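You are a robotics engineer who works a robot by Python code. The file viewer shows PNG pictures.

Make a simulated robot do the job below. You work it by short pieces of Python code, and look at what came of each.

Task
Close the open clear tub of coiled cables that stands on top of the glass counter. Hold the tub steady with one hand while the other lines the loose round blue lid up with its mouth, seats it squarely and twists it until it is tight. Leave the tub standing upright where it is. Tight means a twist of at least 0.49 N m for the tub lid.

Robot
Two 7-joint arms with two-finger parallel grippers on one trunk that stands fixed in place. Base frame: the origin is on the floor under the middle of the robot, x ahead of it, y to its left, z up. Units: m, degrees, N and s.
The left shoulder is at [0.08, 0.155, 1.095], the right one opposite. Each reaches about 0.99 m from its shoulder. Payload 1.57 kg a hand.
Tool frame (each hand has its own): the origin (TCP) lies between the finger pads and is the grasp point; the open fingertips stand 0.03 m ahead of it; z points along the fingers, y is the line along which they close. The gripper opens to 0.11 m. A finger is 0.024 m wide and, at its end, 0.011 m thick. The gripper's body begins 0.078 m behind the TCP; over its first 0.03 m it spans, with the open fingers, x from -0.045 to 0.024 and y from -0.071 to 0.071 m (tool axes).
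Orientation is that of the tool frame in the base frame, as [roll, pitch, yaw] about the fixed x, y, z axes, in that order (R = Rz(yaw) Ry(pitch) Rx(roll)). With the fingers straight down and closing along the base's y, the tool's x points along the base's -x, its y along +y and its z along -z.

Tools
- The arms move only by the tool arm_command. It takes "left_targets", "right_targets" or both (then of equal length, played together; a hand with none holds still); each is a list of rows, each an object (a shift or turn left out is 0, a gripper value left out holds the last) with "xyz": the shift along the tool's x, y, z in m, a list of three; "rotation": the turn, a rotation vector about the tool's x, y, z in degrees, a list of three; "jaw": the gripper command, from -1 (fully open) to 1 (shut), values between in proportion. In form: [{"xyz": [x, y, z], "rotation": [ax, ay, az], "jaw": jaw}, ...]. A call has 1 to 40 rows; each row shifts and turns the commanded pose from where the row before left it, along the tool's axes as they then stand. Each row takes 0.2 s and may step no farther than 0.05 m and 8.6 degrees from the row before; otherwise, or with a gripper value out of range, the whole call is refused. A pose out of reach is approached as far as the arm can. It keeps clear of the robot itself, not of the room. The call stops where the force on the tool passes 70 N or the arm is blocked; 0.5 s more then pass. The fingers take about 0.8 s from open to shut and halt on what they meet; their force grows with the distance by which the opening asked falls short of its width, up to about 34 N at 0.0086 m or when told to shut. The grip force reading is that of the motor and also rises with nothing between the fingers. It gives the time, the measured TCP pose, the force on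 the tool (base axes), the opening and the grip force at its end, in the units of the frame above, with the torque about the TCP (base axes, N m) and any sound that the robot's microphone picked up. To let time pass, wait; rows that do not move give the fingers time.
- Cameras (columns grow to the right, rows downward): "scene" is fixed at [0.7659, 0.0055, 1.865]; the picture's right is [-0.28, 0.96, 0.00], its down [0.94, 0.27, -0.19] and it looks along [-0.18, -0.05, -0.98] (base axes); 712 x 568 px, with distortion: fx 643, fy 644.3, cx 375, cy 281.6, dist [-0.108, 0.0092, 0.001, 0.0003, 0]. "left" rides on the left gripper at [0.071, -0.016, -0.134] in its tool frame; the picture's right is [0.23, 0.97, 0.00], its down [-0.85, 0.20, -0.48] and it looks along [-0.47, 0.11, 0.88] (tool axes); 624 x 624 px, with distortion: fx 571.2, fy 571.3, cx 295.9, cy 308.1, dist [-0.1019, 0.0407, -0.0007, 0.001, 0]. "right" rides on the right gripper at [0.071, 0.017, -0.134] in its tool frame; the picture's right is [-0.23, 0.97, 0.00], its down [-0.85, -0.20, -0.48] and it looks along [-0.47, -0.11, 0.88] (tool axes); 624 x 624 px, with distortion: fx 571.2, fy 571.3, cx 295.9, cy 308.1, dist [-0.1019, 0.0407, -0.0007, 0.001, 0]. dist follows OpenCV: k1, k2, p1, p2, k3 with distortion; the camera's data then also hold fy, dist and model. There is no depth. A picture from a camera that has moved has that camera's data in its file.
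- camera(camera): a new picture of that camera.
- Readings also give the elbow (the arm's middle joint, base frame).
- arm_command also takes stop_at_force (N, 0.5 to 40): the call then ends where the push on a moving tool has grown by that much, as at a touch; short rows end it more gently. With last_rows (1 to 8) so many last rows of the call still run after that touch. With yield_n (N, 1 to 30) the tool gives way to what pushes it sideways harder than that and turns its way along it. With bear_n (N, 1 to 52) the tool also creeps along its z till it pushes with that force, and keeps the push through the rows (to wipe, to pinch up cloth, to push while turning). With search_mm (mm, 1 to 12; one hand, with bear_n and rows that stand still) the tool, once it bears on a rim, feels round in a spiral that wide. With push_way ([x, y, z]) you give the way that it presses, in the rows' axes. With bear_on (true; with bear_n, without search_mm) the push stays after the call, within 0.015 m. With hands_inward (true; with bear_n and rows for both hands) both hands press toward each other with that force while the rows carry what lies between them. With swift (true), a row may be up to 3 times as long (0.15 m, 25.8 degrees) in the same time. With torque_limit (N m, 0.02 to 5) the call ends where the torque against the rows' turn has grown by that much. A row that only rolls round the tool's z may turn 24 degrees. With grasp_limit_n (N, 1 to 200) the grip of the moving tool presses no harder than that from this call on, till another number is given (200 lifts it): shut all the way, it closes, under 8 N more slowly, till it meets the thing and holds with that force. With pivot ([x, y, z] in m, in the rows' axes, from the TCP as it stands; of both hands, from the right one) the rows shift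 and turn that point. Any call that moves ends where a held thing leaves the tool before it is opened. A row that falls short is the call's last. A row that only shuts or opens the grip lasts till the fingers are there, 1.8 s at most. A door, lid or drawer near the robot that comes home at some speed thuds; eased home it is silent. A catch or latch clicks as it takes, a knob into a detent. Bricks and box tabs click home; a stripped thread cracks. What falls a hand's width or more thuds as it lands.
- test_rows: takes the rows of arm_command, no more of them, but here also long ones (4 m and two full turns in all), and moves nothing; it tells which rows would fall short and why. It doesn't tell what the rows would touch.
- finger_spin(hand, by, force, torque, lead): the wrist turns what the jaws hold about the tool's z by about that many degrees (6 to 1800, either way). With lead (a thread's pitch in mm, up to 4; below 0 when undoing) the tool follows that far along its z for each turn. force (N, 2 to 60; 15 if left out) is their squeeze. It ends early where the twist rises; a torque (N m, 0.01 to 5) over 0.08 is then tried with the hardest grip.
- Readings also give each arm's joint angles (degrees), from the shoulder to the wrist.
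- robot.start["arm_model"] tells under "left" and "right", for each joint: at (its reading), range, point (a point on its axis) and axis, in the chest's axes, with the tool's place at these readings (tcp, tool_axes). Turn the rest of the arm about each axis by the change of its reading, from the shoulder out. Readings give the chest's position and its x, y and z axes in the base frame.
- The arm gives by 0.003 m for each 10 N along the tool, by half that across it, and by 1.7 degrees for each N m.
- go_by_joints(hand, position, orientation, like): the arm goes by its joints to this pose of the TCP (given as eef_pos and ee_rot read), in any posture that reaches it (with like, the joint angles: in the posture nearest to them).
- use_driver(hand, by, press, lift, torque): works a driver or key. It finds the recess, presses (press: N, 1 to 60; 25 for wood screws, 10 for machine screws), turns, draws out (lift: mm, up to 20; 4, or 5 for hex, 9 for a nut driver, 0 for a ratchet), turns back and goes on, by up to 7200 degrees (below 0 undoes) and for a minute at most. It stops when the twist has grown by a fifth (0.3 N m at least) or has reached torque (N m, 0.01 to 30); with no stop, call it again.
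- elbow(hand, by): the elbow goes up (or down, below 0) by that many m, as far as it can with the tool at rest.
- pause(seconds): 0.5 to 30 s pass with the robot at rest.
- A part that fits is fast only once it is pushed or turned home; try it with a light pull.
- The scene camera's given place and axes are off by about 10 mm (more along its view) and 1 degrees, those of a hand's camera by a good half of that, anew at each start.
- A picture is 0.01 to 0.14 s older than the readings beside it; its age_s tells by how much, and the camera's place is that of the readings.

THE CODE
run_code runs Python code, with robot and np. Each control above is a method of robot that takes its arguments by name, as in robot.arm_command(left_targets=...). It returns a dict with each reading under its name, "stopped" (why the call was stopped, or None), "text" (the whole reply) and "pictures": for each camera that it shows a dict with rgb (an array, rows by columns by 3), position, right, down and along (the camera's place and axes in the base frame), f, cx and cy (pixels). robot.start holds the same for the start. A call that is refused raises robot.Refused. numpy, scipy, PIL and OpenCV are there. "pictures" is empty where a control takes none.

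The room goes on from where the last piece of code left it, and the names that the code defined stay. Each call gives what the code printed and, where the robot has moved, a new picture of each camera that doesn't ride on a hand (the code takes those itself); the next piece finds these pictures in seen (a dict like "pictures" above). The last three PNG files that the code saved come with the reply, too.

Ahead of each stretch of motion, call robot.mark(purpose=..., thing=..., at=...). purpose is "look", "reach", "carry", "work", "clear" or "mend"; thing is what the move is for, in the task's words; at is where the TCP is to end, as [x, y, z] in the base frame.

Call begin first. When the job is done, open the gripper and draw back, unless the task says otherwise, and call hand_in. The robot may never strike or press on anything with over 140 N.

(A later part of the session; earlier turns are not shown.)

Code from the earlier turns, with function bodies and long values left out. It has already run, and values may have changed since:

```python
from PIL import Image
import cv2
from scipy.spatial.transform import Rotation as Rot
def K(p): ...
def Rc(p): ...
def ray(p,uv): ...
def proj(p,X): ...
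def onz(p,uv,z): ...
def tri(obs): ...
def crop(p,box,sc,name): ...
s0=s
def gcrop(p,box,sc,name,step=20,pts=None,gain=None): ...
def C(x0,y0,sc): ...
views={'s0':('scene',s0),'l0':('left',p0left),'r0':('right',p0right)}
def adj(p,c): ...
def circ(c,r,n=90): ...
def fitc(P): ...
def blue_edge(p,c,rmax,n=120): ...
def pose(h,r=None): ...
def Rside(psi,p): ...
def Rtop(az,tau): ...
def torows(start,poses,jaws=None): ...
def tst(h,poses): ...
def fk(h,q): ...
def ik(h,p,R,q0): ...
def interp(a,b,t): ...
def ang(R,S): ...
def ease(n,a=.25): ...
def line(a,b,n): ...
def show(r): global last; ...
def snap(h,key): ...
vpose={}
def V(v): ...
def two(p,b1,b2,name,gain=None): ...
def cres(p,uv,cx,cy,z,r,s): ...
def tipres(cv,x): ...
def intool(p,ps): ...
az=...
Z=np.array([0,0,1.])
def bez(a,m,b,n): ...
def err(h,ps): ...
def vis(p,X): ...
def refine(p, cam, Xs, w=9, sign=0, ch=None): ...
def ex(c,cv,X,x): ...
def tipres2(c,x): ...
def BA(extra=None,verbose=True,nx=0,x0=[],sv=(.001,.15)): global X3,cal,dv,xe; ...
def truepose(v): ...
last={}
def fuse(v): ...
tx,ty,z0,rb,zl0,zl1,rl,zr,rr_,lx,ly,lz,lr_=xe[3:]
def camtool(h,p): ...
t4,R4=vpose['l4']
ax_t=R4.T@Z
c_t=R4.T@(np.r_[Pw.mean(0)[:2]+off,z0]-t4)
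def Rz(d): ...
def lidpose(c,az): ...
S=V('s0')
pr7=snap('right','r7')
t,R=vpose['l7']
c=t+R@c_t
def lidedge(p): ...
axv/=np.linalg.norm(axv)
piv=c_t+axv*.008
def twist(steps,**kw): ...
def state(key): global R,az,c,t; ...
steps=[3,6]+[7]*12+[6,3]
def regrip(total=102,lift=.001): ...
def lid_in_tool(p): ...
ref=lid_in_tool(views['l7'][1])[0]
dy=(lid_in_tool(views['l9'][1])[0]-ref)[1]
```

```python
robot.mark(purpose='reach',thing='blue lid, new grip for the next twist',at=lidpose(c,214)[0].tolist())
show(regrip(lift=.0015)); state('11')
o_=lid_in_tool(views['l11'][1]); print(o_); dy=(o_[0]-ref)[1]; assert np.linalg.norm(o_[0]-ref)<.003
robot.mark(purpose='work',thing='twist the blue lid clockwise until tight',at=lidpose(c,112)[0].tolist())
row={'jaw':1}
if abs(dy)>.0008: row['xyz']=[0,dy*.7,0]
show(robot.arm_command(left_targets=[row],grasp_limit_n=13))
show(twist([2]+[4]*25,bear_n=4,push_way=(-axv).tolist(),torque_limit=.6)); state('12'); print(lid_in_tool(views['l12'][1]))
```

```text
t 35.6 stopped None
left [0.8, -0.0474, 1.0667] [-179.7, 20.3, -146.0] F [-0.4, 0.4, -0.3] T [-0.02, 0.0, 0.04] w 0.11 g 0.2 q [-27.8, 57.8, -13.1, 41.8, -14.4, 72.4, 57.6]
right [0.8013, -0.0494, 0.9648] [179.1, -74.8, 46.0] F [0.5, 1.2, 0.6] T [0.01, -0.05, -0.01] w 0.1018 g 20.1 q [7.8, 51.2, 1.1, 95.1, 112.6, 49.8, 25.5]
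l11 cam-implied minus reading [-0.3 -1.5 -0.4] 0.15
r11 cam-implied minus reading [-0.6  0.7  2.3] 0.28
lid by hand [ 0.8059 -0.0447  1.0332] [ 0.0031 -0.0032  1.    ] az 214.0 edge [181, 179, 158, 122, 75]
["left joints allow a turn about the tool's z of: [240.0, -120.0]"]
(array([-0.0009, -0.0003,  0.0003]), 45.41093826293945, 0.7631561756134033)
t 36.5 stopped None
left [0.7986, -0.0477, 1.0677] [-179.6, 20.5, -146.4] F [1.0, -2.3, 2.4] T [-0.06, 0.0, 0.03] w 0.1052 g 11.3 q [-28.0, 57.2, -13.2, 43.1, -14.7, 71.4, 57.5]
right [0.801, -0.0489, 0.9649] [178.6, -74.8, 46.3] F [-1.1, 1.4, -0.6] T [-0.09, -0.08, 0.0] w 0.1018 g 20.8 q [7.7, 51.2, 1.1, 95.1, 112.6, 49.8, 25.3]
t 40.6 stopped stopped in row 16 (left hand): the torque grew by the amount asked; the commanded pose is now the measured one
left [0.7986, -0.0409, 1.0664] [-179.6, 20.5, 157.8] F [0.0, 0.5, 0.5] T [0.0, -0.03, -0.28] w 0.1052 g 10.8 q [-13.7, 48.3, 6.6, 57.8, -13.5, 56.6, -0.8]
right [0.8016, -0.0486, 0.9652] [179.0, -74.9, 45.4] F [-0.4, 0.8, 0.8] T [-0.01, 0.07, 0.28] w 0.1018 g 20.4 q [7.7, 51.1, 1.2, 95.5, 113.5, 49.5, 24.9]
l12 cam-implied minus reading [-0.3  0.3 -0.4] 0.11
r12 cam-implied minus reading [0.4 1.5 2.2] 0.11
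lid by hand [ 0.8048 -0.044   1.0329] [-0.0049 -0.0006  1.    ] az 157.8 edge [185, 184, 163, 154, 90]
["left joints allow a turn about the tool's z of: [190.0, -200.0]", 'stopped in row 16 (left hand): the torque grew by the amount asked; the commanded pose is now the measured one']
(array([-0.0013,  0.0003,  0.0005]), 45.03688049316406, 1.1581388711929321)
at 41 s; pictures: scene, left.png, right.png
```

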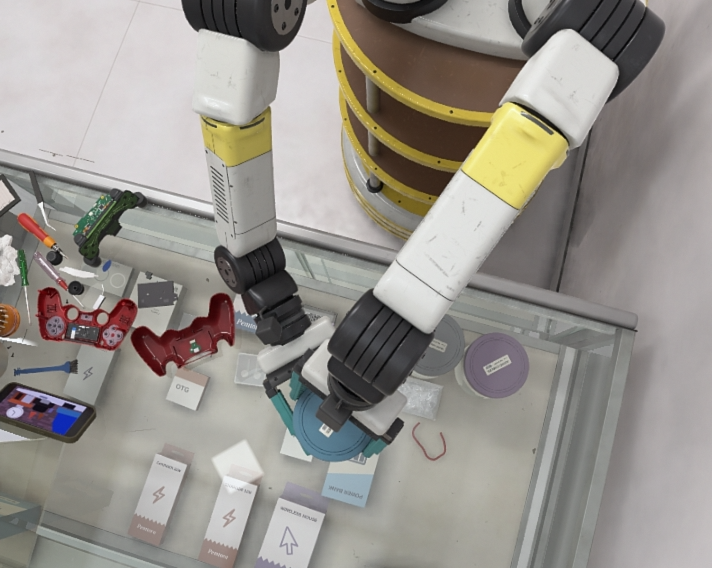

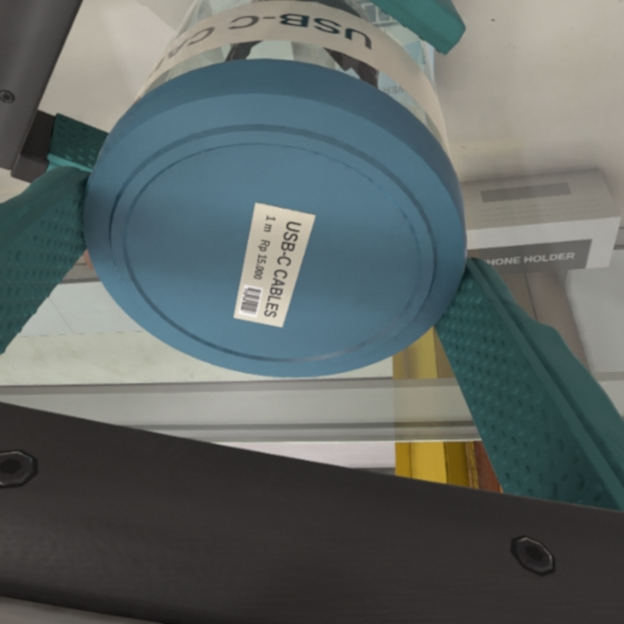

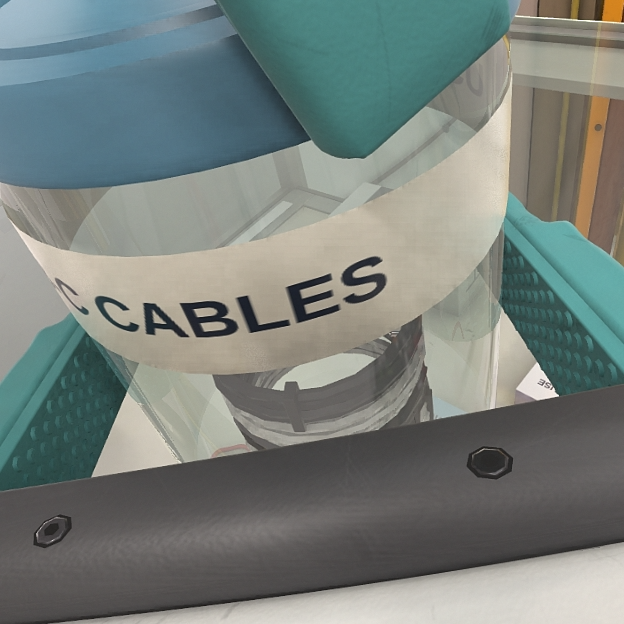

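```python
robot.mark(purpose='work',thing='snug the blue lid tight',at=t.tolist())
show(twist([.9]*4+[0]*4,torque_limit=1.3)); state('13'); print(lid_in_tool(views['l13'][1]))
for h in ['left','right']:
    p_=pose(h)[0]; print(h,'torque about tub axis',(np.array(last[h+'_ft_torque'])+np.cross(p_-[tx,ty,p_[2]],last[h+'_ft_force']))[2])
```

```text
t 43.0 stopped None
left [0.7986, -0.0408, 1.0664] [-179.7, 20.5, 155.6] F [1.1, -0.7, 0.2] T [-0.03, -0.04, 0.69] w 0.1052 g 10.9 q [-13.0, 48.3, 7.5, 57.7, -13.3, 56.7, -3.3]
right [0.8014, -0.0488, 0.9653] [178.7, -74.8, 44.1] F [-1.8, 1.3, 0.7] T [0.01, -0.04, -0.73] w 0.1018 g 20.1 q [7.3, 50.7, 1.3, 96.7, 116.4, 49.0, 22.8]
l13 cam-implied minus reading [0.8 0.5 0.2] 0.08
r13 cam-implied minus reading [0.1 0.6 1.5] 0.06
lid by hand [ 0.8052 -0.044   1.0332] [-0.0053 -0.0014  1.    ] az 155.6 edge [185, 184, 163, 158, 88]
["left joints allow a turn about the tool's z of: [180.0, -200.0]"]
(array([-0.0014,  0.0004,  0.0005]), 45.133338928222656, 1.2479395866394043)
left torque about tub axis 0.6920862734937353
right torque about tub axis -0.745378154510557
at 43 s; pictures: scene, left.png, right.png
```

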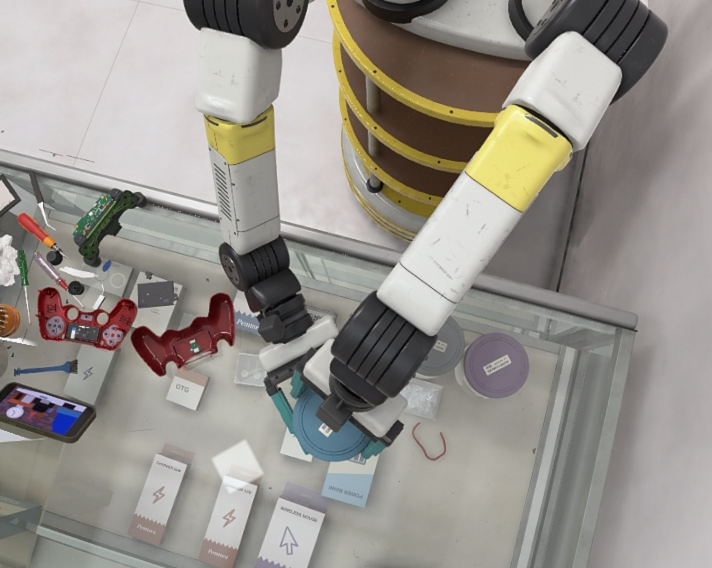

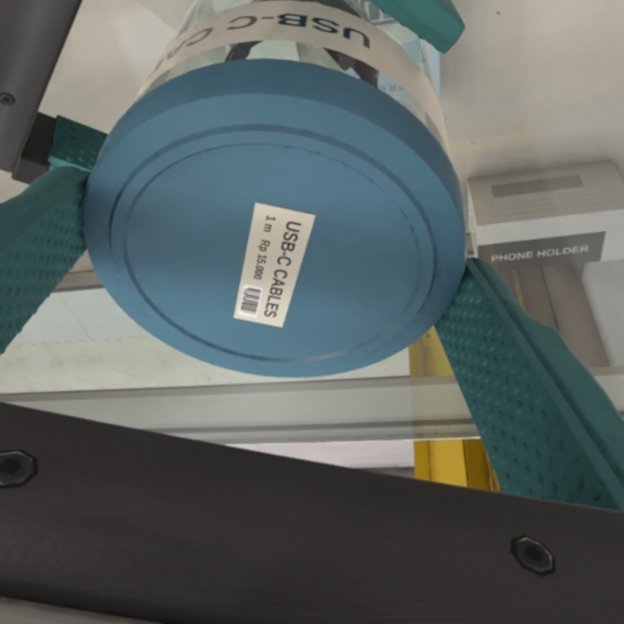

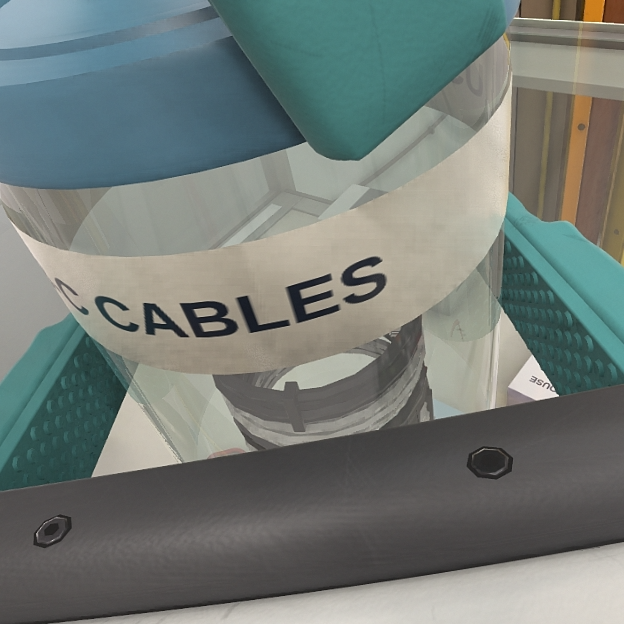

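```python
a=vpose['l13']; endl=(a[0]+[-.11,.09,.11],a[1])
b=vpose['r11']; endr=(b[0]-b[1][:,2]*.16+Z*.06,b[1])
n=16
lr=[{'jaw':-1}]+torows(a,bez(a,a[0]+[-.008,.004,.085],endl,n))
rr=[{'jaw':1}]+[{'jaw':-1}]*4+torows(b,bez(b,b[0]-b[1][:,2]*.12,endr,n-4))
tt=robot.test_rows(left_targets=lr,right_targets=rr)['text']; print(tt); assert 'every row' in tt
robot.mark(purpose='clear',thing='closed tub with its blue lid',at=endl[0].tolist())
show(robot.arm_command(left_targets=lr[:1]))
show(robot.arm_command(left_targets=lr[1:],right_targets=rr[1:])); state('14')
```

```text
every row is in reach
t 44.6 stopped None
left [0.7984, -0.0404, 1.0678] [-179.8, 20.5, 154.5] F [0.2, 1.3, -0.1] T [-0.01, -0.01, -0.03] w 0.11 g 0.0 q [-12.8, 48.6, 7.9, 57.2, -13.2, 57.1, -4.4]
right [0.8016, -0.0488, 0.9652] [179.0, -74.8, 44.9] F [-0.8, -0.2, 0.4] T [-0.01, -0.06, 0.02] w 0.1018 g 19.6 q [7.6, 51.0, 1.2, 95.9, 114.4, 49.3, 24.3]
t 48.1 stopped None
left [0.6902, 0.0513, 1.1763] [-179.8, 20.5, 154.5] F [0.2, -0.1, 0.0] T [-0.01, -0.01, 0.0] w 0.11 g 0.1 q [-5.7, 24.1, 9.4, 80.0, -9.2, 58.4, -9.7]
right [0.691, -0.1549, 1.0672] [179.2, -74.7, 44.7] F [0.5, -0.2, -1.3] T [-0.01, 0.0, 0.04] w 0.11 g 0.0 q [17.2, 29.6, -2.7, 114.3, 100.9, 57.1, 31.3]
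l14 cam-implied minus reading [ 1.  -0.2  0.3] 0.12
r14 cam-implied minus reading [-0.9  0.5  1.7] 0.07
lid by hand [0.6968 0.0477 1.1432] [-0.0054 -0.0022  1.    ] az 154.5 edge [-1, -1, 192, 178, -1]
["left joints allow a turn about the tool's z of: [190.0, -220.0]", "right joints allow a turn about the tool's z of: [140.0, -200.0]"]
at 48 s; pictures: scene, left.png, right.png
```

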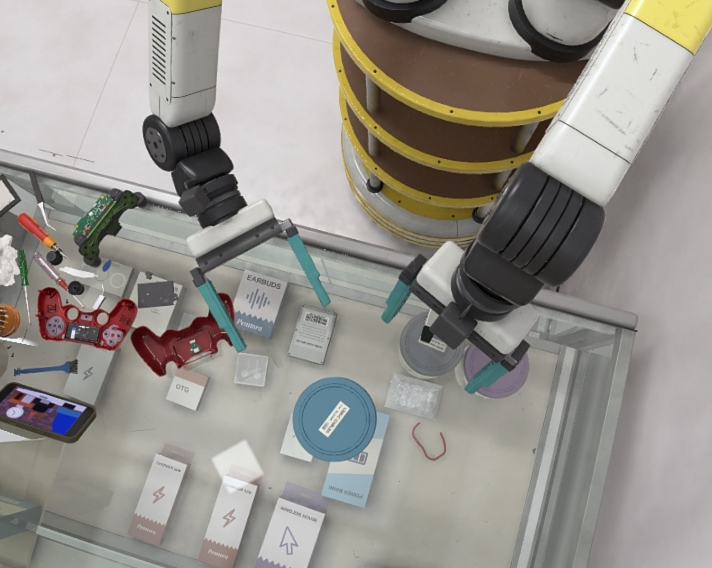

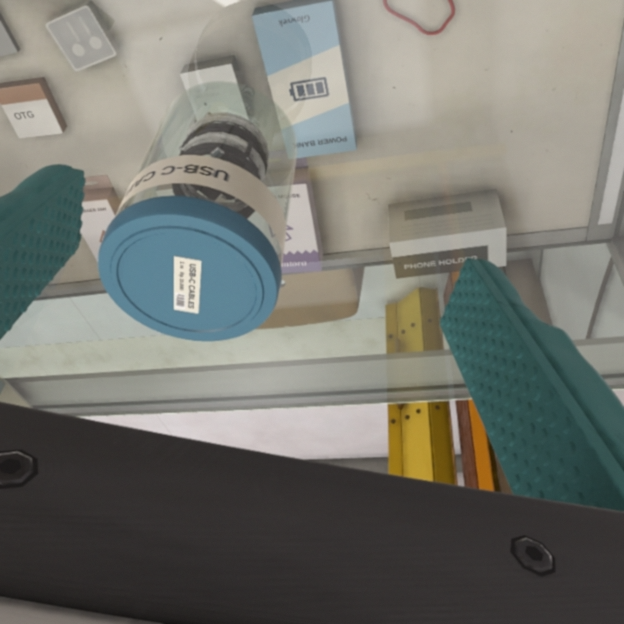

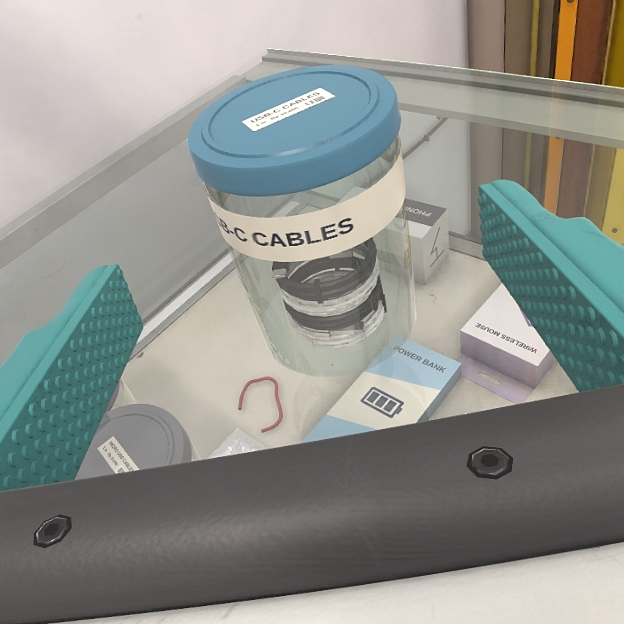

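```python
sf=seen['scene']; e=refine(sf,S,circ((tx,ty,1.0505),.0525,120),w=4); print('lid centre',fitc(onz(S,e,1.0505)),'tub was',tx,ty)
gcrop(views['r14'][1],(170,50,440,390),3,'right.png',pts=vis(V('r14'),np.r_[circ((tx,ty,z0),rb),circ((tx,ty,zl1),rl),circ((tx,ty,1.035),.0522),circ((tx,ty,1.0505),.052)]))
Image.fromarray(np.clip(np.abs(sf['rgb'].astype(int)-s0['rgb'])*3,0,255).astype(np.uint8)).save('a.png')
```

```text
lid centre (array([ 0.8055, -0.0425,  0.053 ]), np.float64(0.0006967573139621047)) tub was 0.8063922216052304 -0.0438620742090236
at 48 s; pictures: right.png, a.png
```

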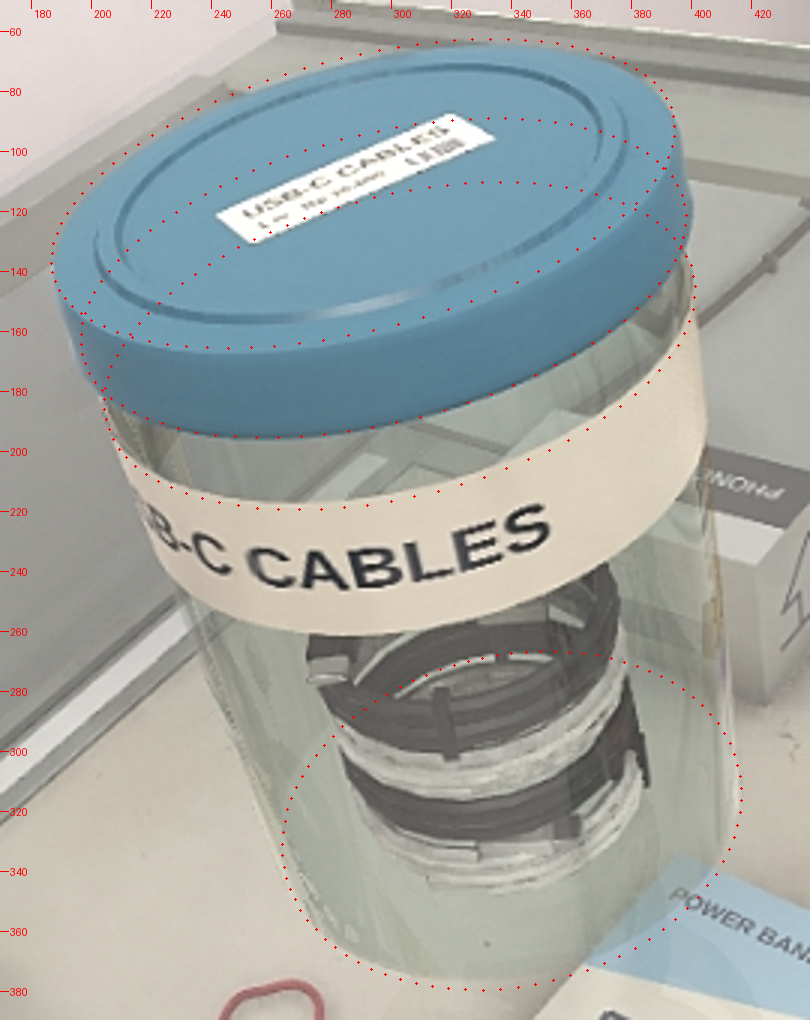

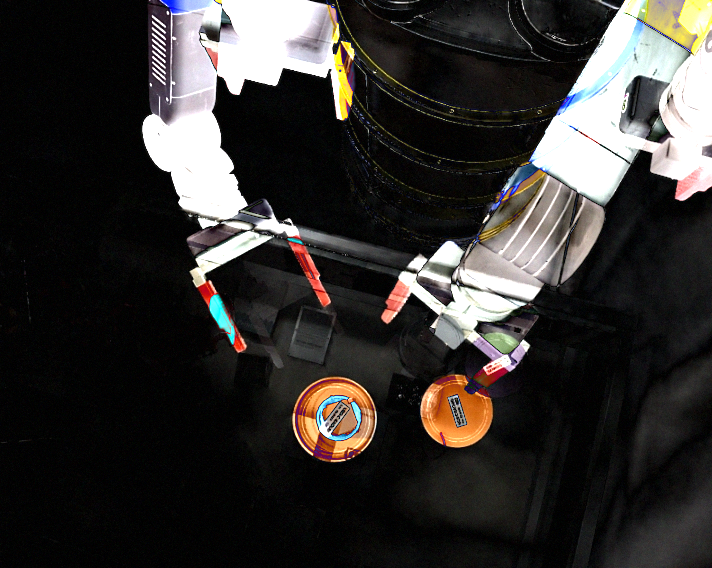

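Request:
hand_in()

```text
Handed in.
```

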